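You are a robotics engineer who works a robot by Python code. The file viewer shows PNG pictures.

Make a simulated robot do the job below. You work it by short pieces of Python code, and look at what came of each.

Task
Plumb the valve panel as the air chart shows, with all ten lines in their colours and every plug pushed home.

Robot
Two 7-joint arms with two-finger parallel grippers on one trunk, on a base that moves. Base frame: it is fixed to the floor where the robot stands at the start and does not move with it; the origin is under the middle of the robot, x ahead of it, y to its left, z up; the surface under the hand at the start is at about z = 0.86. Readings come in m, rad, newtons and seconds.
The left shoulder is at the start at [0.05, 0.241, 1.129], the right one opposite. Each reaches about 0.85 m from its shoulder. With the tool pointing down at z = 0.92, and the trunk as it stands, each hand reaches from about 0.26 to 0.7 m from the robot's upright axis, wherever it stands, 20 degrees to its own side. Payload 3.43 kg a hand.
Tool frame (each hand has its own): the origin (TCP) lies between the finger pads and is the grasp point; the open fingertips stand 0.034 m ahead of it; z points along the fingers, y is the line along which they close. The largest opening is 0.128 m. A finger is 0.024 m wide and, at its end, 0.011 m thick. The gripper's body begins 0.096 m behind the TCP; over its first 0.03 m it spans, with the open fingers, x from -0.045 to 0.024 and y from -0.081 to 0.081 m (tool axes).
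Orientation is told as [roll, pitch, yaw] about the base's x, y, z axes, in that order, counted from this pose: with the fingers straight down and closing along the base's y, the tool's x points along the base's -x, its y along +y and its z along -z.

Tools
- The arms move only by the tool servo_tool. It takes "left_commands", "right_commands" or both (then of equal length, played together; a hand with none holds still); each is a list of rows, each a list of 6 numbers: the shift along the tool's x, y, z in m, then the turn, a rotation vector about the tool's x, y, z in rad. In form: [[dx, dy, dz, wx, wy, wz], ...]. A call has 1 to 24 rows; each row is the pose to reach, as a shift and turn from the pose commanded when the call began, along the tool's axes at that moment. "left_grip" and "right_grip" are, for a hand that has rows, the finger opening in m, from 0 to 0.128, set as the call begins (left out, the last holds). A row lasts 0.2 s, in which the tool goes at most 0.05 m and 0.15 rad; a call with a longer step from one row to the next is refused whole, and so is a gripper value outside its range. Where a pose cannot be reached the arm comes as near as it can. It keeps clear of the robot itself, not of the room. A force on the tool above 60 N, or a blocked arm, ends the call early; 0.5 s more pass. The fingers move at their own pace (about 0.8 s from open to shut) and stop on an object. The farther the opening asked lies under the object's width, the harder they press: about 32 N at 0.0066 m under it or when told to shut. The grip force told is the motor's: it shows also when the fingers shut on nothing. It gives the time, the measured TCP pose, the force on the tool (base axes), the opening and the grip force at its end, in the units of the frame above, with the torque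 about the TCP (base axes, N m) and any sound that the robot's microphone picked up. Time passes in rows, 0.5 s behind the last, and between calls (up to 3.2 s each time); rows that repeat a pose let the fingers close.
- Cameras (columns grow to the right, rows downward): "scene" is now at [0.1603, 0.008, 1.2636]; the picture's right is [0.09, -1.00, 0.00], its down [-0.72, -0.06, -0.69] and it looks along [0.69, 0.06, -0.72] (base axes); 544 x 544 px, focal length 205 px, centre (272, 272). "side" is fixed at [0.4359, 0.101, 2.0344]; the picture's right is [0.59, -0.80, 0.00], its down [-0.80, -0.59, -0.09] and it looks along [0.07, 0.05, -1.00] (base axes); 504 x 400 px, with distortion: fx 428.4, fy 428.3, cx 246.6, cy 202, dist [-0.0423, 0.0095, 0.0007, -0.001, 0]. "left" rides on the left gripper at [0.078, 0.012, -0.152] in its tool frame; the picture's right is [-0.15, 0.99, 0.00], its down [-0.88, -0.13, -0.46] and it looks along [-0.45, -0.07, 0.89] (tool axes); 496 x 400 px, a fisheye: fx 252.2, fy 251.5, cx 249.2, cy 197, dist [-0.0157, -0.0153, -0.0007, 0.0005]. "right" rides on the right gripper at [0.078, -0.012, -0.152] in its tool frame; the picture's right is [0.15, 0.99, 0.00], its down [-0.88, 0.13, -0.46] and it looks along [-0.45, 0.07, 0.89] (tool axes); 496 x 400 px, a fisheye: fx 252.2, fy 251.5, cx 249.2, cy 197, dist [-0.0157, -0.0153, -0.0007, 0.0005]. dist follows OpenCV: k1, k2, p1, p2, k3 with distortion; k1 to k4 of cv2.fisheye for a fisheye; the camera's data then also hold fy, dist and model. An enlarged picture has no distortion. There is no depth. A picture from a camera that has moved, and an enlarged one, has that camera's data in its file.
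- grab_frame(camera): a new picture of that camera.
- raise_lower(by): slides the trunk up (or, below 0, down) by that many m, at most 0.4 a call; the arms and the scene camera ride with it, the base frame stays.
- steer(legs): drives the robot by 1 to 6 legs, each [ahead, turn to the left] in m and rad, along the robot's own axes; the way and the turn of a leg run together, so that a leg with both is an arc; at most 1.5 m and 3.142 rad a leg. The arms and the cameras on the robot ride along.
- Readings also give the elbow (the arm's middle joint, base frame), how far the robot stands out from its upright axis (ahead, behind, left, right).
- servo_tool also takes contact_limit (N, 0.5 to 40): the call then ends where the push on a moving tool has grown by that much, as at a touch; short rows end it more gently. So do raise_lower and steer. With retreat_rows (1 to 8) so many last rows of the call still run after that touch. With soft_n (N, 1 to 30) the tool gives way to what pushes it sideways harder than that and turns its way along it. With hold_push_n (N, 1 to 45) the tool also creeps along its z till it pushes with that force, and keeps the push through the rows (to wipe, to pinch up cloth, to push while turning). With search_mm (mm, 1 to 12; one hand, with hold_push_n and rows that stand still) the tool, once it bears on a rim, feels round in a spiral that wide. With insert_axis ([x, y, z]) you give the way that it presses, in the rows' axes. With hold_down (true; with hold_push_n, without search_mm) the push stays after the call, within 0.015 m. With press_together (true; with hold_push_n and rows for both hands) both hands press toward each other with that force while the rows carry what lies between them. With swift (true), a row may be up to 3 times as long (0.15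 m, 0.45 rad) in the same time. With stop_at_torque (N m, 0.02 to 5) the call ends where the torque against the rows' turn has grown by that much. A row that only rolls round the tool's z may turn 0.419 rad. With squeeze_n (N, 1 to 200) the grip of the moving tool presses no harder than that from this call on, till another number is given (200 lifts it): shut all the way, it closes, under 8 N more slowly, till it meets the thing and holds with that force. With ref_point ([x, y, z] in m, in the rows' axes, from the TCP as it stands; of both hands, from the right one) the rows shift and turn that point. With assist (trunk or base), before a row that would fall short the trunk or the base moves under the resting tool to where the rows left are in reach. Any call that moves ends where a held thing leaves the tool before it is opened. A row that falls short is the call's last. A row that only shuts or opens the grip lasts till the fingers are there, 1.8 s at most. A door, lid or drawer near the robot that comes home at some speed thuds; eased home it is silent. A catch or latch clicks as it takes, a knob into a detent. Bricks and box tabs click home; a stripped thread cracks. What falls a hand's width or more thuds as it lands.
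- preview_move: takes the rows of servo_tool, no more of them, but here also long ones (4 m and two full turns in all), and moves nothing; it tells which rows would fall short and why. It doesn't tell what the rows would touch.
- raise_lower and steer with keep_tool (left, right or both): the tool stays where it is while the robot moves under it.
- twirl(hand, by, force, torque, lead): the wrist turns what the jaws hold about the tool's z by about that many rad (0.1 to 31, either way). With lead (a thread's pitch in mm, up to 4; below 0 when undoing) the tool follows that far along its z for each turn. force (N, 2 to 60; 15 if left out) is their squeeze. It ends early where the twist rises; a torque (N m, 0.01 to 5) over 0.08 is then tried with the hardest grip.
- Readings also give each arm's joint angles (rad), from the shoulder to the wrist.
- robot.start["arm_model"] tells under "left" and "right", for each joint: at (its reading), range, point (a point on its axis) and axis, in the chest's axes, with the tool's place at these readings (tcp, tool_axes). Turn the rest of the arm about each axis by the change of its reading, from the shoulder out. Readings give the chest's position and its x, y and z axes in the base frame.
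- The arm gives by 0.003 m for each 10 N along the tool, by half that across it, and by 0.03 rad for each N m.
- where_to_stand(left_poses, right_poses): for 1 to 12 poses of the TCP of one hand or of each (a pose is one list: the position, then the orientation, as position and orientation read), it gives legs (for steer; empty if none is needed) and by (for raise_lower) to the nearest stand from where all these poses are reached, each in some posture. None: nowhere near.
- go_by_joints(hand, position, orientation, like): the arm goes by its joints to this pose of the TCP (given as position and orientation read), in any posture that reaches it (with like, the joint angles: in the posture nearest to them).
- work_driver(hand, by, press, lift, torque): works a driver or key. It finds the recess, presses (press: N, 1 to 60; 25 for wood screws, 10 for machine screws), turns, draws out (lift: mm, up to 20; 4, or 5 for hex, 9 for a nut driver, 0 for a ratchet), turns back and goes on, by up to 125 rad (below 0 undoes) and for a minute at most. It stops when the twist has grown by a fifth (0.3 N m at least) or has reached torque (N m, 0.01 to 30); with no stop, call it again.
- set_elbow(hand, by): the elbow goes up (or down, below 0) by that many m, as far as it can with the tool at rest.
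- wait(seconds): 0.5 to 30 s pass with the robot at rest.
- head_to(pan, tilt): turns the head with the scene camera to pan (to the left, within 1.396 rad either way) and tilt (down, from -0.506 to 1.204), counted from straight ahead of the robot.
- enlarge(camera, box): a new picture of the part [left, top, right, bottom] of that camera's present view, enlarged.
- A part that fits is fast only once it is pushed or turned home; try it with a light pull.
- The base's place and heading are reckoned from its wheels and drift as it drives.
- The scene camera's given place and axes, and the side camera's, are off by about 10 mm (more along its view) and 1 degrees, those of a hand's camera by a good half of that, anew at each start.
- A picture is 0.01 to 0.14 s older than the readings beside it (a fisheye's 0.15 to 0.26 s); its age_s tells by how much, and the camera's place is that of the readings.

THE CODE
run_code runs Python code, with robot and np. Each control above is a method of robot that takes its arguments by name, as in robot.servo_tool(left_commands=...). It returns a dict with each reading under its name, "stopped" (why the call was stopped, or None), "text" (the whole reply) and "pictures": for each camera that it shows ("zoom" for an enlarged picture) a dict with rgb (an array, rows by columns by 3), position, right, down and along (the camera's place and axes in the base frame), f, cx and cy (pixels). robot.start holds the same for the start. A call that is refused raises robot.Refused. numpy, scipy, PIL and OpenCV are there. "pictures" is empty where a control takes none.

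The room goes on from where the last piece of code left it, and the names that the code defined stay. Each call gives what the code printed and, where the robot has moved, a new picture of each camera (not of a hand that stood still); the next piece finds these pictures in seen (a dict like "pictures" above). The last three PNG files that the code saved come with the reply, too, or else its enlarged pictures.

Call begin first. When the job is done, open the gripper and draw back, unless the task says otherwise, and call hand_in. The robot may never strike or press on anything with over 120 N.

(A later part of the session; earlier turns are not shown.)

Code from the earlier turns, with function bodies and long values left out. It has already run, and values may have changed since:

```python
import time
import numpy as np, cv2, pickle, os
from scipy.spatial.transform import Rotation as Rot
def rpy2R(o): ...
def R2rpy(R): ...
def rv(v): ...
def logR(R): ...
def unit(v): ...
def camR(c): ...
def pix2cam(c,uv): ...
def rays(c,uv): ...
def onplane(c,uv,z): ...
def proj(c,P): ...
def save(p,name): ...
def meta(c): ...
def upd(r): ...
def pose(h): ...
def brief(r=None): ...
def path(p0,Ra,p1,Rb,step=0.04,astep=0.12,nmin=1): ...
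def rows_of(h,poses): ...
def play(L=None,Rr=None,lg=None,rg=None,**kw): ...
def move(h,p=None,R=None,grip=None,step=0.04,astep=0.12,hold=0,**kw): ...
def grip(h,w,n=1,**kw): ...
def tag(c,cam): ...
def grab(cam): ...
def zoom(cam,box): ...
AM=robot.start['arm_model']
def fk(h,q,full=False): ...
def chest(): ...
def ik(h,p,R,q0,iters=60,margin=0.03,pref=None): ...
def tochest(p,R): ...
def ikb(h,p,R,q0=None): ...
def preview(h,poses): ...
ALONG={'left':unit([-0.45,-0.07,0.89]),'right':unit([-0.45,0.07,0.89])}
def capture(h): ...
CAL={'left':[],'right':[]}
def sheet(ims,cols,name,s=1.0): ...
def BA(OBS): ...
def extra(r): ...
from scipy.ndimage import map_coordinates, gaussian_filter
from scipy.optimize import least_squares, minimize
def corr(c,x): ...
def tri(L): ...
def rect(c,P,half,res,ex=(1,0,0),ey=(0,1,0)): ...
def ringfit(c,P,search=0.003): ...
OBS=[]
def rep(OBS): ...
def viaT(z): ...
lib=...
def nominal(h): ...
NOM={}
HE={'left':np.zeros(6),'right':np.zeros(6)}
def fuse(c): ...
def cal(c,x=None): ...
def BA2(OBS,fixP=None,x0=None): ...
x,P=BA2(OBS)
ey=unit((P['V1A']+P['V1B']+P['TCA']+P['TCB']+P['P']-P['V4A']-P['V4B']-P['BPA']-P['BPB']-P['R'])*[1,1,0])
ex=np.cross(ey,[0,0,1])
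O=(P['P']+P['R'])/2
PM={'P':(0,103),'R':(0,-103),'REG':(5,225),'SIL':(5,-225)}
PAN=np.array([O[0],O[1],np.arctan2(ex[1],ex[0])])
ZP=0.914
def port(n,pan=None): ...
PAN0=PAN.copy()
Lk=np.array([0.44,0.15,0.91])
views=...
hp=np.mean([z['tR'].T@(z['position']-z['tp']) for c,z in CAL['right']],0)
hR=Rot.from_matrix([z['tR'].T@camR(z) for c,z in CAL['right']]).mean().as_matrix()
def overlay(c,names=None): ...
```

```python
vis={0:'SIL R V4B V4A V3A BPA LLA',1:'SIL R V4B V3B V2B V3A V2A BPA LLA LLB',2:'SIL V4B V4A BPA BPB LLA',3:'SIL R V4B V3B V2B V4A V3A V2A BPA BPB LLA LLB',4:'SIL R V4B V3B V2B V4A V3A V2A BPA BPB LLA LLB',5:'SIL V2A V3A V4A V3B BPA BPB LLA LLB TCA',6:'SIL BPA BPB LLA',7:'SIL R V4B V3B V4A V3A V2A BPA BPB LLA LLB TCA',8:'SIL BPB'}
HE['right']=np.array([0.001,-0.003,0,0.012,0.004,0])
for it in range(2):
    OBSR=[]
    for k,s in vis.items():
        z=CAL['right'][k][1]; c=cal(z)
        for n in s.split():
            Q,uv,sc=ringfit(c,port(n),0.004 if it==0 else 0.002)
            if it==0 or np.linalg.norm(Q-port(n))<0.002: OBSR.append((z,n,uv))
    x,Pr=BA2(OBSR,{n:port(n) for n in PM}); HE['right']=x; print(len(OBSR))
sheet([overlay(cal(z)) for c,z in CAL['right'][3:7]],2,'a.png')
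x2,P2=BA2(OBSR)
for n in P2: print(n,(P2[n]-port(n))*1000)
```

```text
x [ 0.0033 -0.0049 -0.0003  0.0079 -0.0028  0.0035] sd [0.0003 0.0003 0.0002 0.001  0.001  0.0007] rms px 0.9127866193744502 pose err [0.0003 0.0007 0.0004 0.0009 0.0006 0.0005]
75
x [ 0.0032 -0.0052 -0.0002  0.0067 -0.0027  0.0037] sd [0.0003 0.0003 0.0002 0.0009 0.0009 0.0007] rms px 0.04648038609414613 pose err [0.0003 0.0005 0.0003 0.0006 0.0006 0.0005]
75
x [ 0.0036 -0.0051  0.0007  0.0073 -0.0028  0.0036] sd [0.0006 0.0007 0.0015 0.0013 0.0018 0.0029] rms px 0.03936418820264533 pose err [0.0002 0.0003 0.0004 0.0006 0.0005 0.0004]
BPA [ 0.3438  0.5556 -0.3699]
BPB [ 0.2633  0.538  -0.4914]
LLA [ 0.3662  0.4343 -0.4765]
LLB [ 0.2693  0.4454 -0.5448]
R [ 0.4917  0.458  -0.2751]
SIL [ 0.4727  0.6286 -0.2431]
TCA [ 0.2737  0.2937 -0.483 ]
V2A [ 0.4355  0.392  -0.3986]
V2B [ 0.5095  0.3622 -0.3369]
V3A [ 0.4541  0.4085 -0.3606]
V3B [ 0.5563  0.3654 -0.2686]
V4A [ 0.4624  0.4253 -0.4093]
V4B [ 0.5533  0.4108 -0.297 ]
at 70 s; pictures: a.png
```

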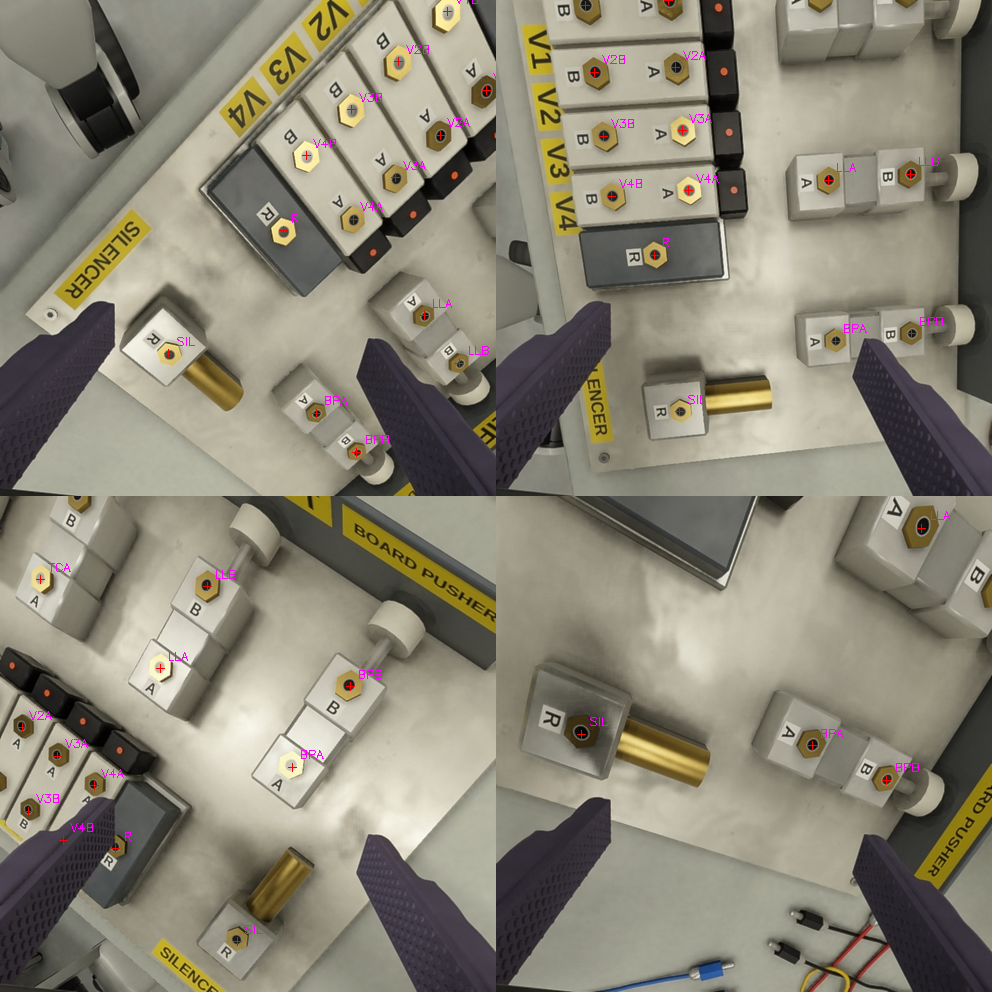

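```python
pickle.dump((HE,NOM,PM,PAN0),open('cal.pkl','wb'))
def zoomat(h,P,half=30,c=None):
    c=cal(c or grab(h)); u=proj(c,P)[0]
    H,W=c['rgb'].shape[:2]; hx,hy=(half,half) if np.isscalar(half) else half
    u=np.clip(u,[hx,hy],[W-hx,H-hy])
    return cal(zoom(h,[u[0]-hx,u[1]-hy,u[0]+hx,u[1]+hy]))
T=np.array([0.645,-0.205,0.875]); VV=[]
for o,d in [([0,-0.2,0.0],0.09),([0.0,-0.5,-1.3],0.10),([0.0,0.3,-0.0],0.09)]:
    R=rpy2R(o); p=T-R@ALONG['right']*d
    print(p,preview('right',[(p,R)]))
    if o[1]==0.3: break
    move('right',p+[0,0,0.06],R); move('right',p,R,hold=2); VV.append(zoomat('right',T,42)); move('right',p+[0,0,0.06],R)
sheet([cv2.resize(v['rgb'],None,fx=1.5,fy=1.5,interpolation=cv2.INTER_CUBIC) for v in VV],2,'a.png')
move('right',[0.40,-0.35,1.05],rpy2R([0,-0.3,0]))
zs=[zoom('side',b) for b in ([288,130,368,210],[335,130,420,225])]
sheet([cv2.resize(v['rgb'],None,fx=1.5,fy=1.5,interpolation=cv2.INTER_CUBIC) for v in zs],2,'b.png')
save(zoom('side',[315,275,385,335]),'c.png')
```

```text
[ 0.5894 -0.2113  0.9455] every row is in reach
[ 0.6163 -0.1277  0.9315] every row is in reach
[ 0.63   -0.2113  0.9635] right hand would fall short: row 1 (row 1: the arm is stretched; short by 0.027 m and 0.436 rad; no clear posture reaches the last pose from here; it does with the base 0.1 m ahead and 0.0 to the left; it does with the tool turned by [0.349, -0.367, -0.105] rad about the base axes; with assist the robot looks for a place from which the rows are in reach)
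at 81 s; pictures: scene, right, side, a.png, b.png, c.png
```

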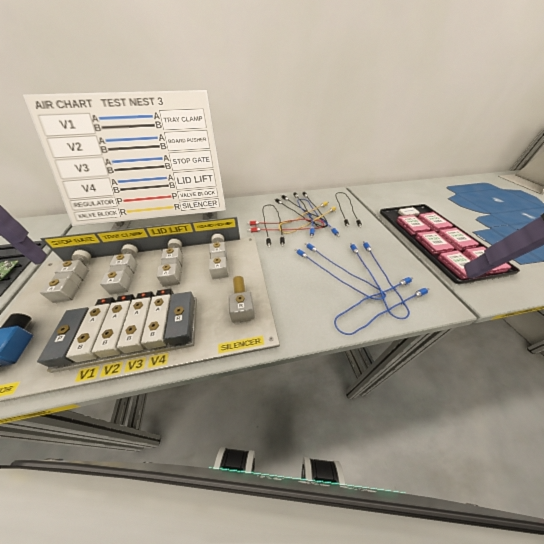

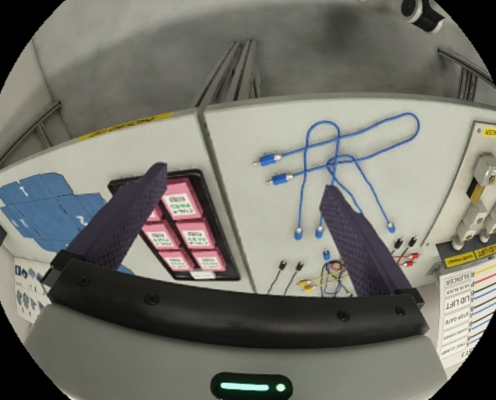

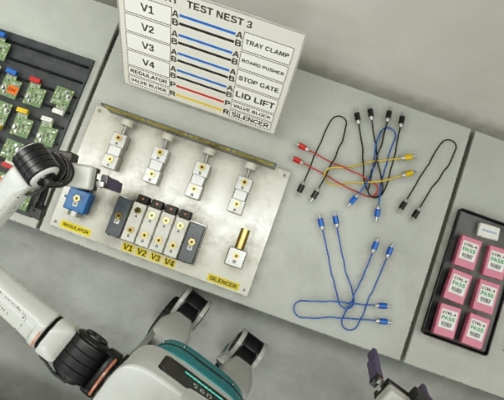

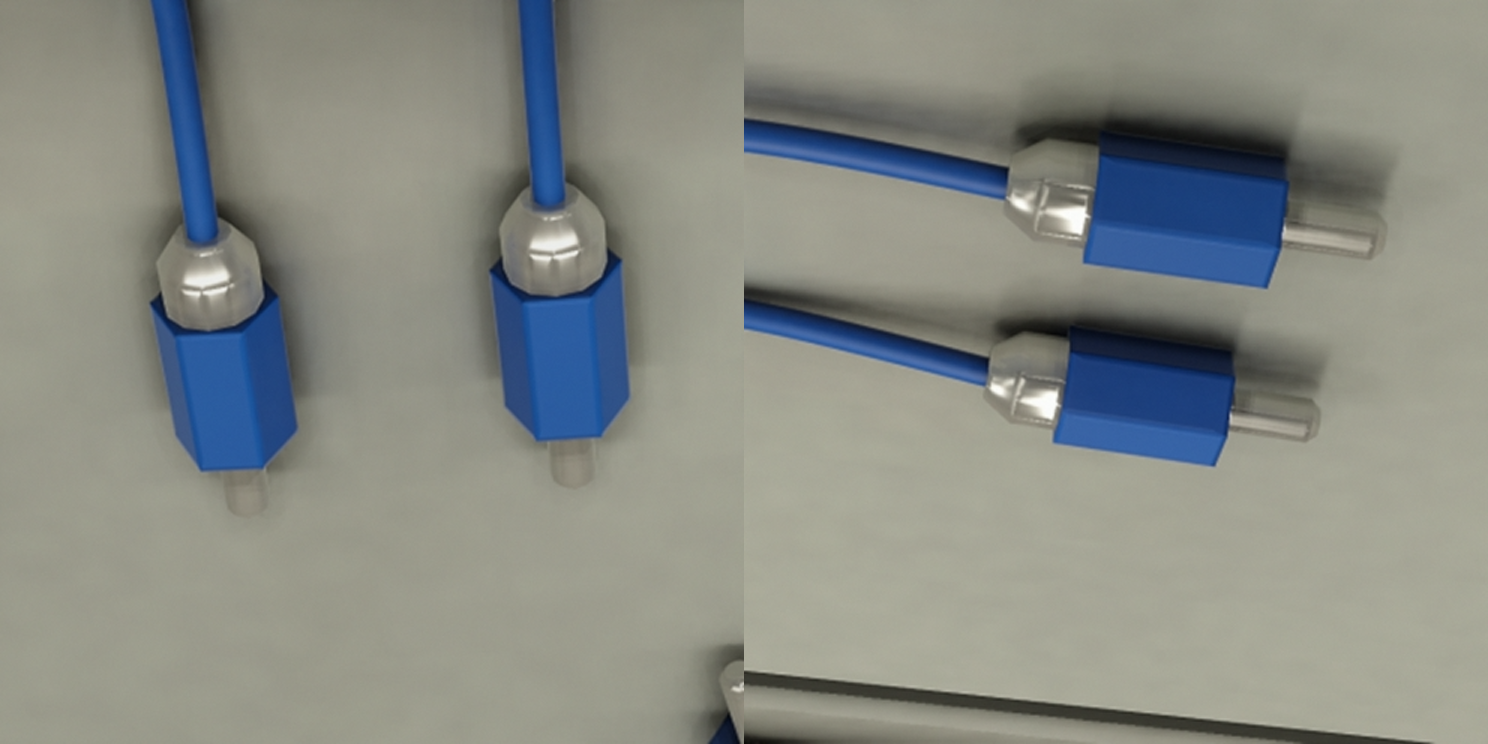

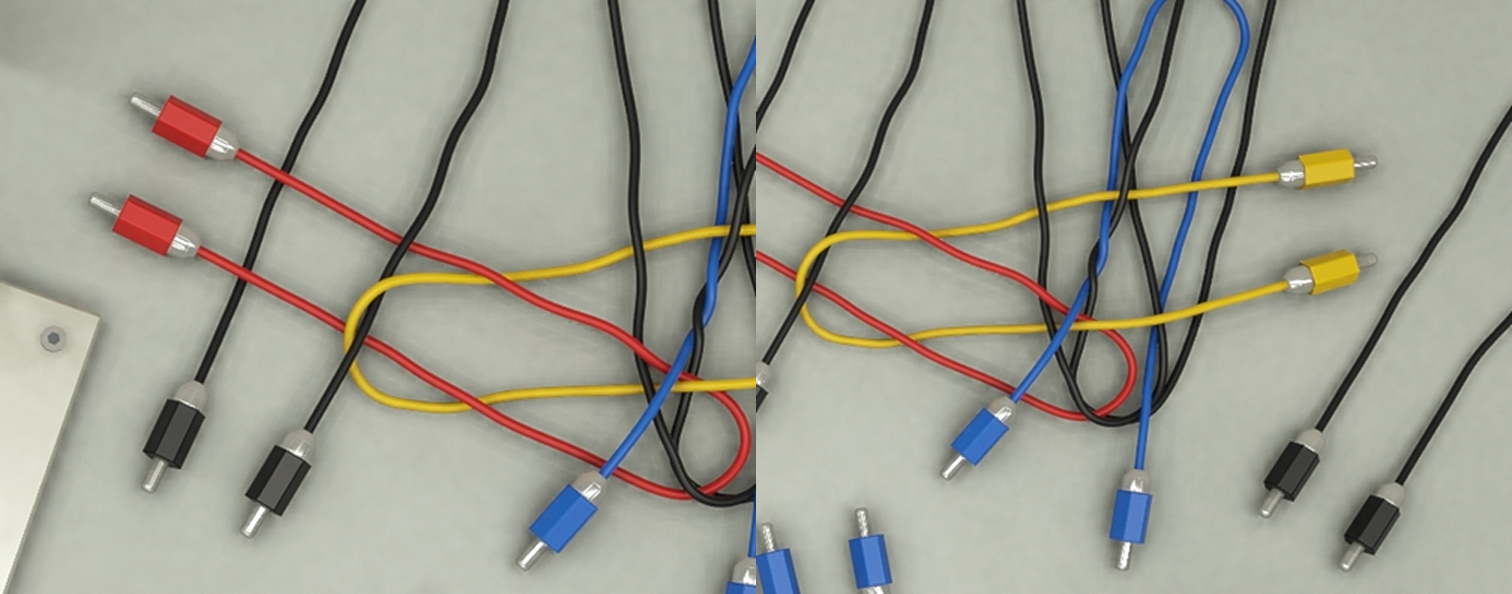

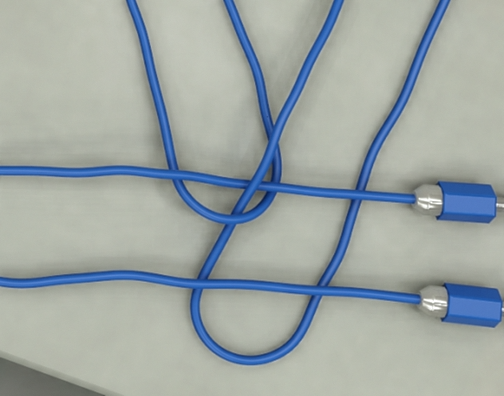

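```python
def px(u,off=0,s=1.5): return (np.array(u,float)-[off,0]+0.5)/s-0.5
pp={'rtn':((588,298),(1092,228)),'rtf':((523,300),(1085,261)),'ftn':((601,436),(1278,252)),'ftf':((538,440),(1269,288)),'rsn':((621,258),(1098,158)),'fsn':((629,397),(1287,182))}
Q={n:tri([(VV[0],px(a)),(VV[1],px(b,744))]) for n,(a,b) in pp.items()}
for n in Q: print(n,Q[n], proj(VV[0],Q[n])[0]-px(pp[n][0]))
print('len',np.linalg.norm(Q['rtn']-Q['ftn']),np.linalg.norm(Q['rsn']-Q['fsn']),'side',np.linalg.norm(Q['rtn']-Q['rtf']),np.linalg.norm(Q['rtn']-Q['rsn']),np.linalg.norm(Q['ftn']-Q['fsn']))
za=(Q['rsn'][2]+Q['fsn'][2])/2
ax=unit(Q['ftn']-Q['rtn']); cen=(Q['rtn']+Q['rtf']+Q['ftn']+Q['ftf'])/4; cen[2]=za
for n,u in dict(tip=(1386,240),colend=(1008,183),colcyl=(1042,190),st1=(1340,209),st2=(1334,254),h1=(900,146),h2=(897,180),c1=(1075,140),c2=(1064,244)).items():
    W=onplane(VV[1],px(u,744),za)[0]-cen; print(n,W@ax*1000,W@np.cross([0,0,1],ax)*1000)
# side camera
zs=[zoom('side',b) for b in ([60,100,180,220],[160,130,280,280])]
S=grab('side')
OS=[]
for z in zs:
    for n in PM:
        u=proj(z,port(n))[0]; print(n,u.round(0),end='; ')
sheet([overlay(z) for z in zs],2,'a.png')
```

```text
rtn [ 0.6319 -0.1817  0.8735] [-0.3093  0.9843]
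rtf [ 0.634  -0.189   0.8728] [-0.2798  0.9102]
ftn [ 0.6528 -0.176   0.8736] [-0.1375  0.5003]
ftf [ 0.6552 -0.1834  0.8731] [-0.247   0.9184]
rsn [ 0.6305 -0.1776  0.8667] [-0.29    0.8796]
fsn [ 0.652  -0.1722  0.8664] [-0.051   0.1759]
len 0.021641650240220172 0.02212744144068646 side 0.007677186613685863 0.00804370995514943 0.008177580791346676
tip 24.497074549902177 -0.6333686330186519
colend -20.87429465900139 0.8337918522105447
colcyl -16.82085528595197 0.3441663913580036
st1 17.90904351456475 4.173048376215588
st2 19.072183279357464 -4.74836764368552
h1 -33.726930113301634 5.135381935067685
h2 -33.797448492674214 -1.3806026751230727
c1 -14.031995607645568 10.45537249644546
c2 -13.14402542637735 -9.815519551981216
P [249. 364.]; R [489. 452.]; REG [110. 307.]; SIL [635. 498.]; V1A [312. 347.]; V1B [288. 412.]; V2A [359. 364.]; V2B [334. 429.]; V3A [405. 381.]; V3B [381. 446.]; V4A [452. 398.]; V4B [428. 463.]; SGA [220. 179.]; SGB [248. 108.]; TCA [358. 228.]; TCB [386. 157.]; LLA [497. 278.]; LLB [524. 207.]; BPA [637. 328.]; BPB [663. 256.]; P [-16. 212.]; R [178. 283.]; REG [-127.  166.]; SIL [295. 320.]; V1A [ 36. 199.]; V1B [ 16. 250.]; V2A [ 73. 212.]; V2B [ 53. 264.]; V3A [110. 226.]; V3B [ 91. 278.]; V4A [148. 239.]; V4B [128. 292.]; SGA [-38.  63.]; SGB [-16.   6.]; TCA [ 73. 103.]; TCB [95. 46.]; LLA [184. 143.]; LLB [206.  85.]; BPA [297. 183.]; BPB [318. 126.];
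at 81 s; pictures: a.png
```

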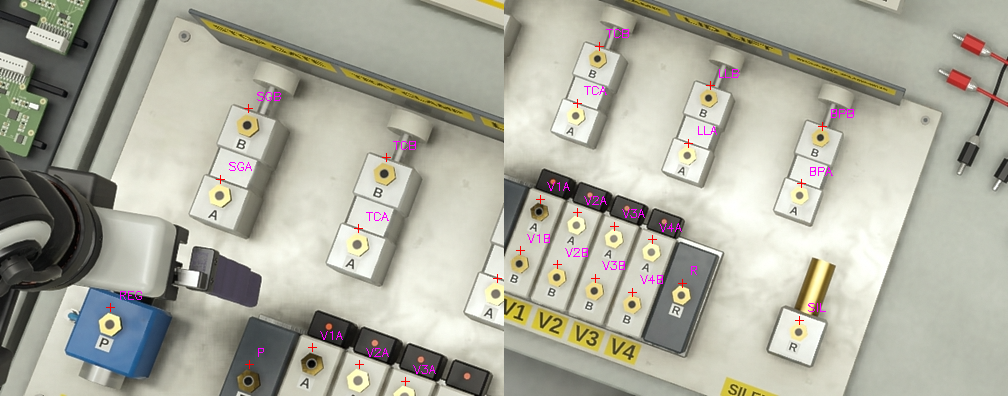

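```python
OS=[]
for z,names,off in ((zs[0],'P REG V1A V2A SGA SGB TCA TCB',(-1,16)),(zs[1],'V1A V1B V2A V2B V3A V3B V4A V4B R SIL TCA TCB LLA LLB BPA BPB',(-1,12.5))):
    for n in names.split():
        u=proj(z,port(n))[0]+off
        Qq,uv,s=ringfit(z,onplane(z,u,ZP)[0],0.002); OS.append((z,port(n),uv))
zp=zoom('side',[355,225,420,275]); save(cv2.resize(zp['rgb'],None,fx=2,fy=2,interpolation=cv2.INTER_CUBIC),'b.png')
# blue body centroid
im=zp['rgb'].astype(int); m=((im[...,2]-im[...,0])>60).astype(np.uint8); m=cv2.morphologyEx(m,cv2.MORPH_OPEN,np.ones((15,15),np.uint8))
n,lab,st,ce=cv2.connectedComponentsWithStats(m); print(ce,st)
cenb=cen.copy(); k=1+np.argmin(np.linalg.norm(ce[1:]-proj(zp,cenb)[0]-[0,25],axis=1)); OS.append((zp,cenb,ce[k]))
def res(x): return np.r_[np.concatenate([(proj(corr(z,x),W)[0]-u)/0.4 for z,W,u in OS]),x/[.01,.01,.015,.017,.017,.017]]
s=least_squares(res,np.zeros(6),x_scale=1e-3,loss='soft_l1'); XS=s.x; print(XS,(s.fun[:-6]*0.4).round(1))
lib=r'''
def Rz(a): return rv([0,0,a])
def P2B(p,pan=None):
    x,y,a=PAN if pan is None else pan; return np.asarray(p,float)@Rz(a).T+[x,y,0]
def B2P(p,pan=None):
    x,y,a=PAN if pan is None else pan; return (np.asarray(p,float)-[x,y,0])@Rz(a)
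def topan(c,pan=None):
    c=dict(c); a=(PAN if pan is None else pan)[2]; R=Rz(-a)@camR(c); c['position']=B2P(c['position'],pan); c['right'],c['down'],c['along']=R.T; return c
def sidec(c):
    c=dict(c)
    for k in ('position','right','down','along'): c[k]=robot.start['pictures']['side'][k]
    return topan(corr(c,XS),PAN0)
def smap(x0,x1,y0,y1,z=0.867,res=0.0006,name='m.png',grid=0.05,ports=False):
    """flat map in panel coords: up=+x, left=+y"""
    S=sidec(robot.start['pictures']['side'])
    gx=np.arange(x1,x0,-res); gy=np.arange(y1,y0,-res); Y,X=np.meshgrid(gy,gx); W=np.stack([X,Y,np.full_like(X,z)],-1)
    u=proj(S,[[a,b,z] for a in (x0,x1) for b in (y0,y1)]); lo=np.maximum(u.min(0)-4,0); hi=np.minimum(u.max(0)+4,[504,400])
    mag=min(5.5,0.0027/res*0.8); tw,th=504/mag,396/mag
    nx=int(np.ceil((hi[0]-lo[0])/tw)); ny=int(np.ceil((hi[1]-lo[1])/th))
    out=np.zeros(X.shape+(3,),np.uint8); best=np.zeros(X.shape)
    ex=np.linspace(lo[0],hi[0],nx+1); ey=np.linspace(lo[1],hi[1],ny+1)
    for i in range(nx):
        for j in range(ny):
            c=sidec(zoom('side',[max(ex[i]-3,0),max(ey[j]-3,0),min(ex[i+1]+3,504),min(ey[j+1]+3,400)]))
            uv=proj(c,W.reshape(-1,3)).reshape(X.shape+(2,)).astype(np.float32); H,Wd=c['rgb'].shape[:2]
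            d=np.minimum(np.minimum(uv[...,0],Wd-1-uv[...,0]),np.minimum(uv[...,1],H-1-uv[...,1])); m=d>best
            out[m]=cv2.remap(c['rgb'],uv[...,0],uv[...,1],cv2.INTER_CUBIC)[m]; best[m]=d[m]
    raw=out.copy()
    if grid:
        for a in np.arange(np.ceil(x0/grid),np.floor(x1/grid)+1)*grid:
            r=int(round((x1-a)/res)); cv2.putText(out,'%d'%round(a*1000),(2,r+4),0,0.45,(255,0,255),1)
            for b in np.arange(np.ceil(y0/grid),np.floor(y1/grid)+1)*grid:
                cv2.drawMarker(out,(int(round((y1-b)/res)),r),(255,0,255),cv2.MARKER_CROSS,5,1)
        for b in np.arange(np.ceil(y0/grid),np.floor(y1/grid)+1)*grid:
            cv2.putText(out,'%d'%round(b*1000),(int((y1-b)/res)-14,12),0,0.45,(255,0,255),1)
    if ports:
        for n,(a,b) in PM.items(): cv2.circle(out,(int(round((y1-b/1000)/res)),int(round((x1-a/1000)/res))),int(0.012/res),(0,255,0),1)
    save(out,name); global MAP; MAP=dict(rgb=raw,x1=x1,y1=y1,res=res,z=z); return MAP
def m2p(u,M=None):
    M=M or MAP; return np.array([M['x1']-u[1]*M['res'],M['y1']-u[0]*M['res'],M['z']])
'''
open('lib5.py','w').write(lib); exec(lib)
t=time.time(); smap(-0.16,0.56,-0.85,-0.22,name='a.png'); print(time.time()-t)
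print('robot in panel frame',B2P([0,0,0]))
```

```text
[[252.5843 197.9205]
 [154.2699 161.5313]
 [267.0382 201.764 ]] [[     0      0    504    396 194467]
 [   128    130     53     64   2575]
 [   241    171     53     63   2542]]
[ 0.0034 -0.0054 -0.0012  0.0056 -0.0017  0.0042] [ 0.  -0.2 -0.  -0.1 -0.1 -0.2  0.  -0.2 -0.   0.   0.   0.1  0.  -0.1 -0.  -0.  -0.   0.1 -0.1  0.   0.   0.1 -0.   0.  -0.   0.  -0.   0.   0.   0.   0.
  0.   0.   0.   0.1 -0.  -0.   0.2 -0.   0.2 -0.   0.1  0.   0.1  0.   0.1  0.1  0.1  0.  -0.1]
15.893617630004883
robot in panel frame [-0.408  -0.2136  0.    ]
at 81 s; pictures: b.png, a.png
```

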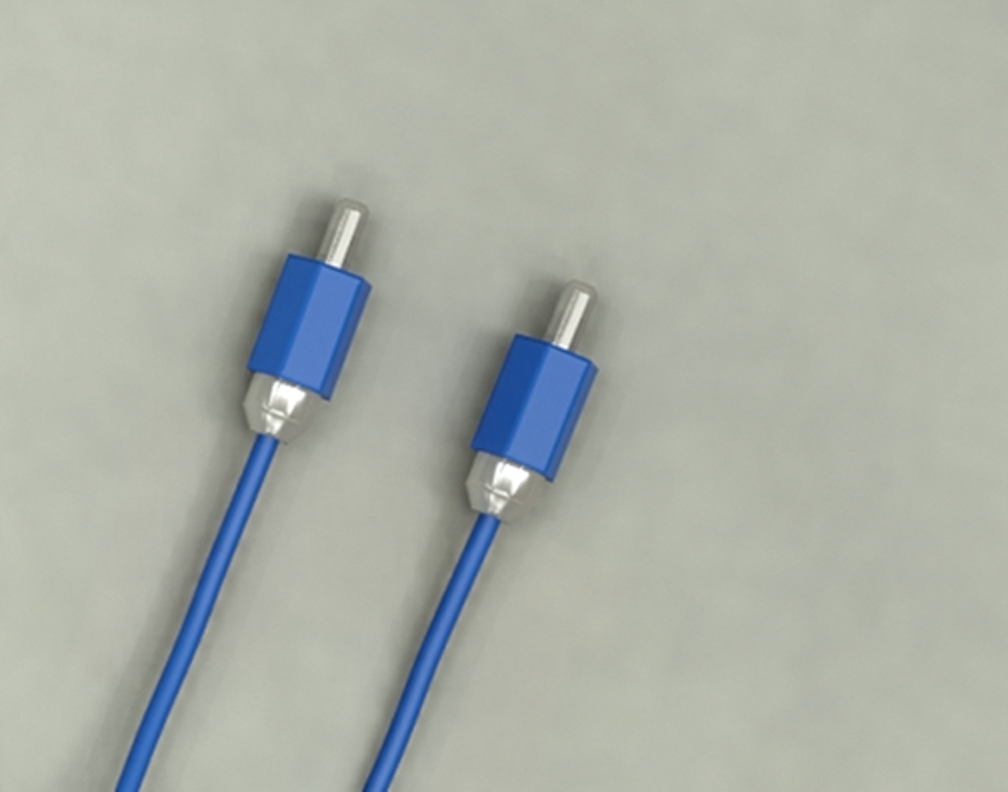

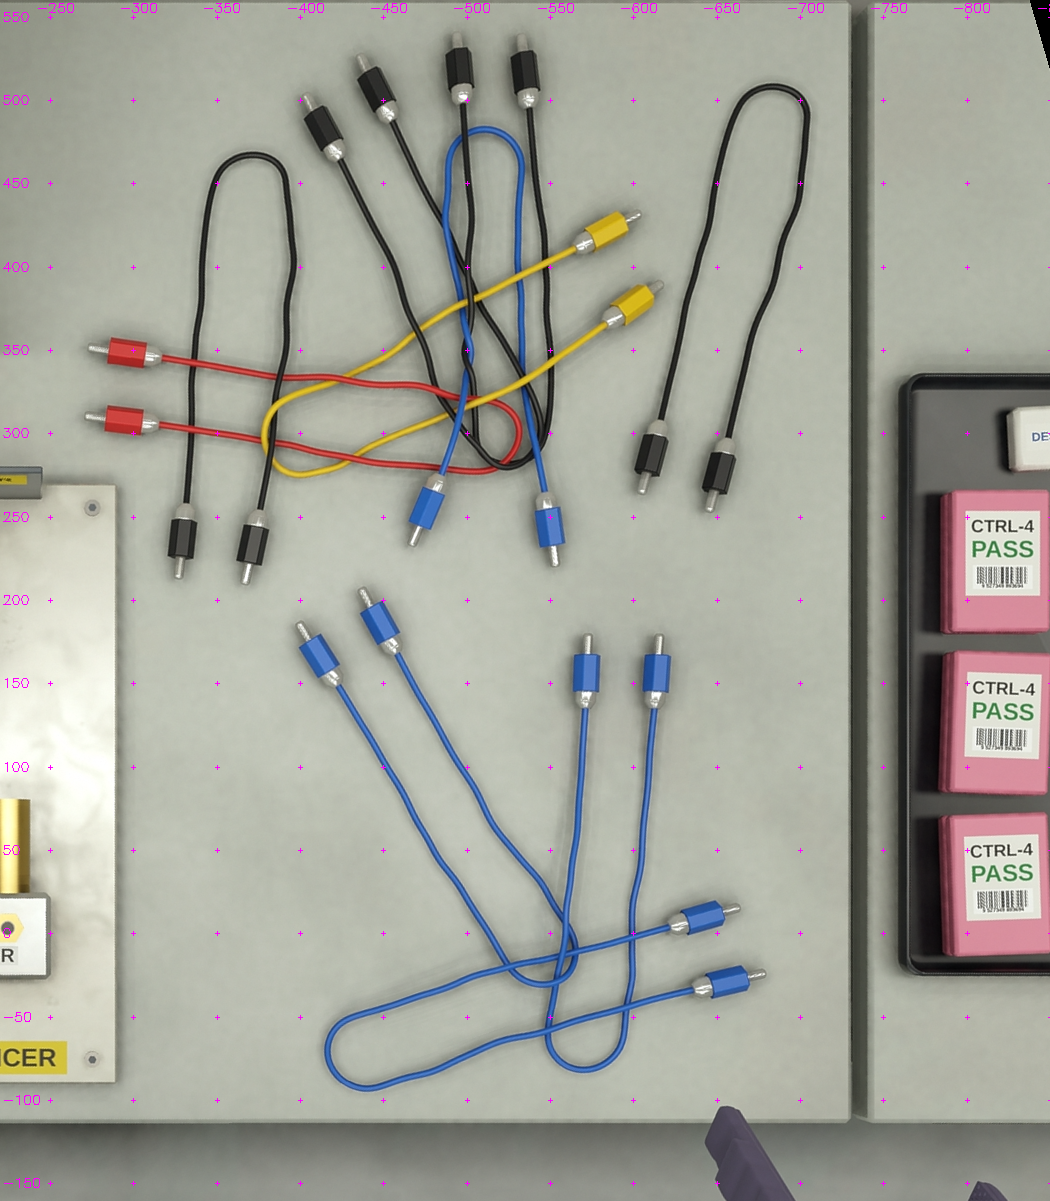

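```python
lib=r'''
AL=np.radians(35); ZT=0.860; ZA=0.8668
def R_pick(psi,a=None):
    a=AL if a is None else a; return rpy2R([0,np.pi/2-a,psi+np.pi])
def R_ins(phi,a=None):
    a=AL if a is None else a; return rpy2R([0,-a,phi])
def tcp_pick(C,psi,a=None,u2=0.0095,v1=-0.0060):
    a=AL if a is None else a; t=np.array([np.cos(psi),np.sin(psi),0])
    return np.asarray(C)+t*(u2-0.012*np.sin(a)-0.034*np.cos(a))+np.array([0,0,v1+0.012*np.cos(a)+0.034*np.sin(a)])
def plugpts(C,t,side):
    """hex corners (12), side = direction of one corner"""
    t=unit(t); s=unit(side-t*(side@t)); n=np.cross(t,s)
    ring=np.array([0.008*(np.cos(k*np.pi/3)*s+np.sin(k*np.pi/3)*n) for k in range(6)])
    return np.r_[C-0.011*t+ring,C+0.011*t+ring]
def drawplug(im,c,C,t,side,s=1.0,col=(0,255,0)):
    t=unit(t); W=plugpts(C,t,side); f=lambda X:[tuple(int(round(v*16)) for v in (u+0.5)*s-0.5) for u in proj(c,X)]
    u=f(W)
    for k in range(6):
        for a,b in ((k,(k+1)%6),(6+k,6+(k+1)%6),(k,k+6)): cv2.line(im,u[a],u[b],col,1,cv2.LINE_AA,4)
    sd=unit(side-t*(side@t)); n=np.cross(t,sd); th=np.linspace(0,2*np.pi,17)
    u=f(C+0.0245*t+0.0028*(np.cos(th)[:,None]*sd+np.sin(th)[:,None]*n))
    for a,b in zip(u,u[1:]): cv2.line(im,a,b,(255,0,255),1,cv2.LINE_AA,4)
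    return im
def cmask(im,col):
    im=cv2.GaussianBlur(im,(0,0),0.8).astype(float); r,g,b=im[...,0],im[...,1],im[...,2]; s=r+g+b+30
    if col=='blue': m=((b-r)/s-0.04)/0.16
    elif col=='red': m=((r-g)/s-0.06)/0.2
    elif col=='yellow': m=((r-b)/s-0.10)/0.14
    else: m=(125-im.max(2))/50
    return np.clip(m,0,1)
def silscore(c,m,W):
    u=proj(c,W); hull=cv2.convexHull(u.astype(np.float32))[:,0].astype(float); cen=hull.mean(0)
    a=hull; b=np.roll(hull,-1,0); L=np.linalg.norm(b-a,axis=1); n=np.c_[(b-a)[:,1],-(b-a)[:,0]]/np.maximum(L,1e-6)[:,None]
    n*=np.sign(((a+b)/2-cen)[:,0]*n[:,0]+((a+b)/2-cen)[:,1]*n[:,1])[:,None]
    k=(np.arange(8)+0.5)/8; p=a[:,None]+(b-a)[:,None]*k[None,:,None]; d=0.0007*c['f']/np.linalg.norm(W.mean(0)-c['position'])
    o=0
    for dd in (0.5*d,1.3*d):
        pi=p-n[:,None]*dd; po=p+n[:,None]*dd
        o+=((map_coordinates(m,[pi[...,1],pi[...,0]],order=1,mode='nearest')-map_coordinates(m,[po[...,1],po[...,0]],order=1,mode='nearest')).mean(1)*L).sum()/L.sum()/2
    return o
def fitflat(c,col,C,psi,rng=0.005,z=None):
    m=cmask(c['rgb'],col); z=ZA if z is None else z
    def W(x): 
        t=np.array([np.cos(x[2]),np.sin(x[2]),0]); return plugpts(np.array([x[0],x[1],z]),t,np.array([-t[1],t[0],0]))
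    mb=gaussian_filter(m,0.0008*c['f']/np.linalg.norm(np.r_[C[:2],z]-c['position']))
    g=np.arange(-rng,rng+1e-6,0.00125)
    x0=max(([C[0]+a,C[1]+b,psi+d] for a in g for b in g for d in (-0.2,0,0.2)),key=lambda x:silscore(c,mb,W(x)))
    for mm in (mb,m):
        s=minimize(lambda x:-silscore(c,mm,W(x)),x0,method='Nelder-Mead',options=dict(initial_simplex=np.array(x0)+np.r_[np.zeros((1,3)),np.diag([.0008,.0008,.07])],xatol=1e-4,fatol=1e-4)); x0=s.x
    return np.array([x0[0],x0[1],z]),x0[2],-s.fun
def showflat(c,C,psi,s=1.0):
    im=cv2.resize(c['rgb'],None,fx=s,fy=s,interpolation=cv2.INTER_CUBIC); t=np.array([np.cos(psi),np.sin(psi),0])
    return drawplug(im,c,C,t,np.array([-t[1],t[0],0]),s)
def sidezoom(Pp,half=21):
    S=sidec(robot.start['pictures']['side']); u=proj(S,Pp)[0]; u=np.clip(u,[half*2,half*1.6],[504-half*2,400-half*1.6])
    return sidec(zoom('side',[u[0]-2*half,u[1]-1.6*half,u[0]+2*half,u[1]+1.6*half]))
def sideplug(col,x,y,deg):
    c=sidezoom([x,y,ZA]); C,psi,s=fitflat(c,col,np.array([x,y,ZA]),np.radians(deg)); print('plug',C,np.degrees(psi).round(1),'score %.2f'%s); return C,psi,showflat(c,C,psi)
def bodyclear(h,q):
    """rough clearance of elbow/forearm/wrist/hand to the trunk (chest frame)"""
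    p,R,ax,pt=fk(h,q,True); e=pt[3]; w=pt[5]
    S=[(e+(w-e)*k,0.06) for k in (0,.33,.66,1)]+[(p+R@np.array(v),r) for v,r in (((0,0,-0.17),0.06),((0,0.07,-0.11),0.04),((0,-0.07,-0.11),0.04),((0.085,0,-0.16),0.035),((0,0,0),0.03))]
    return min(np.linalg.norm(np.maximum(np.abs(c[:2]-[-0.02,0])-[0.10,0.10],0))-0.06-r for c,r in S)
def qscore(h,q):
    rg=np.array(AM[h]['range']); m=np.minimum(q-rg[:,0],rg[:,1]-q); p,R,ax,pt=fk(h,q,True)
    return -np.sum(np.maximum(0.6-m,0)**2)-2*max(0.6-abs(q[5]),0)**2-40*max(-0.06-pt[3][2],0)**2-50*max(0.05-bodyclear(h,q),0)**2-0.1*(q[2]+1.5)**2-0.1*(q[0]-1.8)**2
def postures(h,p,R,n=40,seed=0,ch=None):
    pc,Rc=tochest(p,R) if ch is None else (ch[1].T@(p-ch[0]),ch[1].T@R); rs=np.random.RandomState(seed); out=[]
    for k in range(n):
        q0=np.array([rs.uniform(0.6,2.6),rs.uniform(0.2,1.4),rs.uniform(-2.2,-0.5),1.6,rs.uniform(-2.5,2.5),rs.uniform(-1.8,1.8),rs.uniform(-2.6,2.6)])
        q,e,ea=ik(h,pc,Rc,q0,40)
        if e<0.001 and ea<0.005: out.append((qscore(h,q),q))
    out.sort(key=lambda a:-a[0]); return out
'''
open('lib6.py','w').write(lib); exec(lib)
C,psi,im=sideplug('blue',0.156,-0.572,-2); save(im,'a.png')
Cb=P2B(C); pb=psi+PAN[2]; print(Cb,pb,cen)
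R=R_pick(pb); p=tcp_pick(Cb,pb); print(p,R)
for s,q in postures('right',p+[0,0,0.05],R)[:10]: print(round(s,2),q.round(2),fk('right',q,True)[3][3]+chest()[0])
print()
for phi in (0,45,90,120):
    R=R_ins(np.radians(phi)); 
    for s,q in postures('right',np.array([0.5,-0.05,1.0]),R)[:3]: print(phi,round(s,2),q.round(2),fk('right',q,True)[3][3]+chest()[0])
```

```text
plug [ 0.1566 -0.5717  0.8668] -1.8 score 0.76
[ 0.6432 -0.1825  0.8668] 0.2574035746419096 [ 0.6435 -0.1825  0.8665]
[ 0.6188 -0.1889  0.8901] [[ 0.5547  0.2546  0.7922]
 [ 0.146  -0.9671  0.2085]
 [ 0.8192  0.     -0.5736]]
-0.01 [ 1.5   0.92 -1.65  1.91  0.65 -0.84 -2.03] [ 0.2521 -0.4764  1.1121]
-0.02 [ 1.68  0.9  -1.87  1.91  0.64 -0.77 -1.9 ] [ 0.2565 -0.4726  1.1438]
-0.02 [ 1.37  0.92 -1.5   1.91  0.65 -0.88 -2.11] [ 0.2491 -0.4765  1.0898]
-0.02 [ 1.71  0.89 -1.92  1.91  0.64 -0.75 -1.87] [ 0.2574 -0.4711  1.1509]
-0.02 [ 1.36  0.92 -1.48  1.91  0.65 -0.89 -2.12] [ 0.2488 -0.4764  1.0879]
-0.02 [ 1.33  0.92 -1.44  1.91  0.65 -0.9  -2.14] [ 0.2481 -0.476   1.0823]
-0.03 [ 1.79  0.87 -2.02  1.91  0.63 -0.72 -1.81] [ 0.2594 -0.4674  1.1654]
-0.03 [ 1.27  0.91 -1.37  1.91  0.65 -0.92 -2.18] [ 0.2466 -0.4749  1.0714]
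-0.04 [ 1.81  0.87 -2.05  1.91  0.62 -0.71 -1.79] [ 0.2601 -0.4659  1.1705]
-0.06 [ 1.49  0.92 -1.64  1.91 -2.49  0.84  1.1 ] [ 0.2518 -0.4765  1.1096]

0 -0.01 [ 1.93  0.41 -1.73  1.96  1.25 -1.42  1.59] [ 0.3247 -0.3462  1.2272]
0 -0.01 [ 1.86  0.42 -1.66  1.96  1.21 -1.48  1.57] [ 0.3297 -0.3483  1.2095]
0 -0.02 [ 1.82  0.42 -1.61  1.96 -1.95  1.52 -1.59] [ 0.3325 -0.349   1.1982]
45 -0.0 [ 1.7   0.7  -1.5   1.96  1.42 -1.13  0.54] [ 0.298  -0.4251  1.1607]
45 -0.01 [ 1.59  0.69 -1.38  1.96  1.37 -1.22  0.52] [ 0.3017 -0.4227  1.1367]
45 -0.01 [ 1.89  0.69 -1.74  1.96  1.51 -0.98  0.56] [ 0.2894 -0.4235  1.2044]
90 -0.0 [ 1.71  0.65 -1.57  1.58  2.06 -1.17 -0.7 ] [ 0.3058 -0.4133  1.1644]
90 -0.0 [ 1.7   0.65 -1.55  1.58  2.05 -1.18 -0.7 ] [ 0.3062 -0.4132  1.162 ]
90 -0.0 [ 1.69  0.65 -1.53  1.58  2.04 -1.19 -0.69] [ 0.3067 -0.4131  1.1582]
120 -0.01 [ 1.74  0.44 -1.65  1.19 -0.83  1.49  1.78] [ 0.3344 -0.3562  1.1753]
120 -0.01 [ 1.73  0.44 -1.63  1.19 -0.85  1.49  1.79] [ 0.3348 -0.3565  1.1724]
120 -0.01 [ 1.73  0.44 -1.62  1.19 -0.85  1.5   1.79] [ 0.3349 -0.3564  1.1716]
at 81 s; pictures: a.png
```

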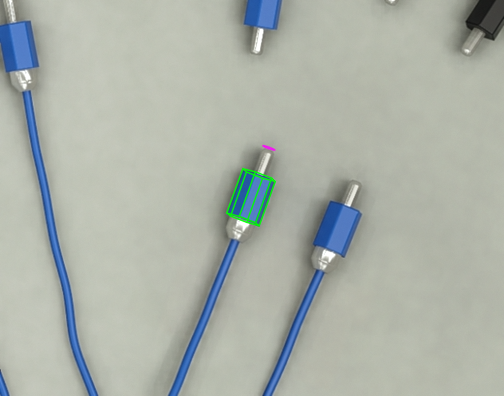

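```python
def gbj(h,p,R,like=None):
    a=dict(hand=h,position=[float(x) for x in p],orientation=[float(x) for x in R2rpy(R)])
    if like is not None: a['like']=[float(x) for x in like]
    r=upd(robot.go_by_joints(**a)); extra(r); 
    if r['stopped']: print('STOPPED',r['stopped'])
    return r
R=R_pick(pb); p=tcp_pick(Cb,pb)
gbj('right',p+[0,0,0.15],R,[1.7,0.9,-1.85,1.91,0.64,-0.6,-1.9]); brief()
move('right',p+[0,0,0.035],R,grip=0.028,hold=2); brief()
c=zoomat('right',Cb,40); C2,ps2,s=fitflat(c,'blue',Cb,pb,0.0025); print(C2-Cb,ps2-pb,s); save(showflat(c,C2,ps2,1.5),'a.png')
Sc=grab('scene'); u=proj(Sc,p)[0]; save(zoom('scene',[u[0]-45,u[1]-50,u[0]+45,u[1]+40]),'b.png')
```

```text
t=85.2 stop=None
 l p=[0.3372 0.4877 1.06  ] o=[ 0.003 -0.015  0.471] F=[-0.1, 0.0, -0.4] w=0.1280 g=0.1 q=[ 2.97  1.48 -2.49  1.8  -1.38  2.01 -2.37]
 r p=[ 0.6188 -0.1879  1.0407] o=[ 0.002  0.963 -2.885] F=[-0.5, -0.5, -0.2] w=0.1279 g=0.0 q=[ 1.97  0.9  -1.92  1.92  0.98 -0.82 -2.06]
t=86.5 stop=None
 l p=[0.3372 0.4875 1.06  ] o=[ 0.003 -0.015  0.471] F=[0.4, -1.3, 0.3] w=0.1280 g=0.1 q=[ 2.97  1.49 -2.49  1.8  -1.38  2.01 -2.37]
 r p=[ 0.6191 -0.1895  0.9232] o=[ 0.001  0.955 -2.881] F=[0.5, 1.0, 0.1] w=0.0280 g=0.0 q=[ 1.7   0.89 -1.94  1.9   0.6  -0.73 -1.85]
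[0.001  0.0003 0.    ] -0.00745634302267395 0.757332004443916
at 87 s; pictures: scene, right, side, a.png, b.png
```

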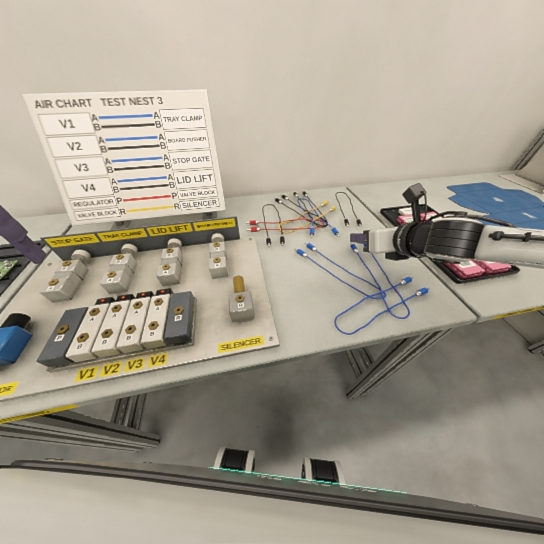

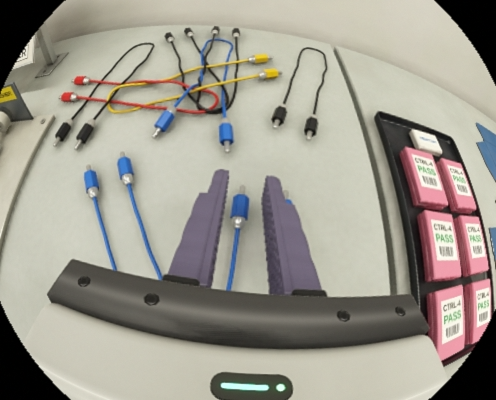

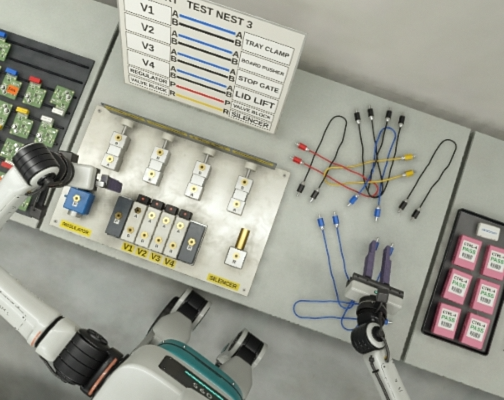

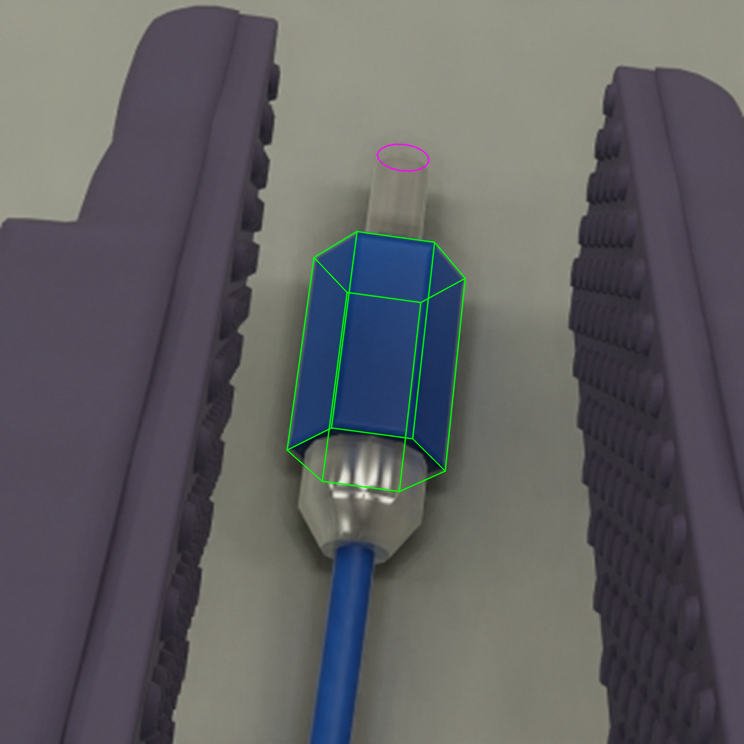

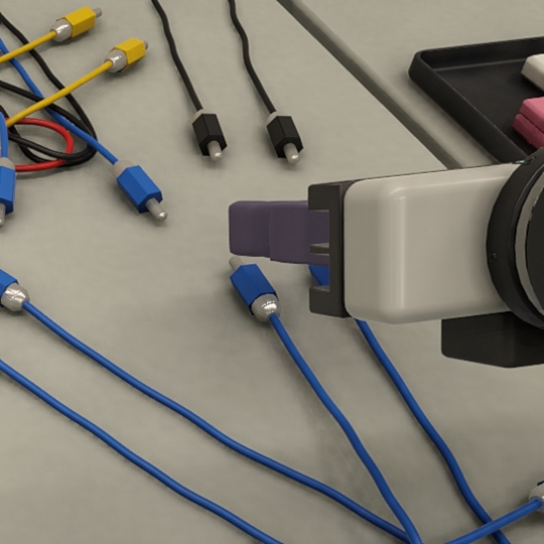

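```python
def totool(c):
    c=dict(c); R=c['tR'].T@camR(c); c['position']=c['tR'].T@(c['position']-c['tp']); c['right'],c['down'],c['along']=R.T; return c
ct=totool(c)
for u in ((276,20),(617,68)):
    print(onplane(ct,px(u),0.034))
Cb2=(C2+Cb)/2; p=tcp_pick(Cb2,pb)
move('right',p+[0,0,0.006],R,hold=1); print(pose('right')[0]-p)
r=move('right',p+[0,0,-0.004],R,step=0.001,contact_limit=2.5); print(pose('right')[0]-p); brief()
c=zoomat('right',Cb,40); save(showflat(c,Cb2,pb,1.5),'a.png'); print(c['tp']-p)
Sc=grab('scene'); u=proj(Sc,p)[0]; save(zoom('scene',[u[0]-45,u[1]-50,u[0]+45,u[1]+40]),'b.png')
```

```text
[[ 0.0118 -0.0147  0.034 ]]
[[0.0116 0.015  0.034 ]]
[-0.0001  0.0003  0.0073]
  >> stopped in row 12 (right hand): the force on the tool changed by as much as was asked; the commanded pose now lies on the row's line, as far along as the tool got
STOPPED stopped in row 12 (right hand): the force on the tool changed by as much as was asked; the commanded pose now lies on the row's line, as far along as the tool got
[-0.0008 -0.0007 -0.0008]
t=90.3 stop=stopped in row 12 (right hand): the force on the tool changed by as much as was asked; the commanded pose now lies on the row's line, as far along as the tool got
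 l p=[0.3372 0.4876 1.06  ] o=[ 0.003 -0.015  0.471] F=[0.4, 0.0, 0.7] w=0.1280 g=0.0 q=[ 2.97  1.49 -2.49  1.8  -1.38  2.01 -2.37]
 r p=[ 0.6185 -0.1894  0.8893] o=[-0.004  0.962 -2.889] F=[-0.2, 0.4, 0.5] w=0.0280 g=0.1 q=[ 1.59  0.87 -1.93  1.87  0.46 -0.72 -1.76]
[-0.0013 -0.0009 -0.0012]
at 90 s; pictures: scene, right, side, a.png, b.png
```

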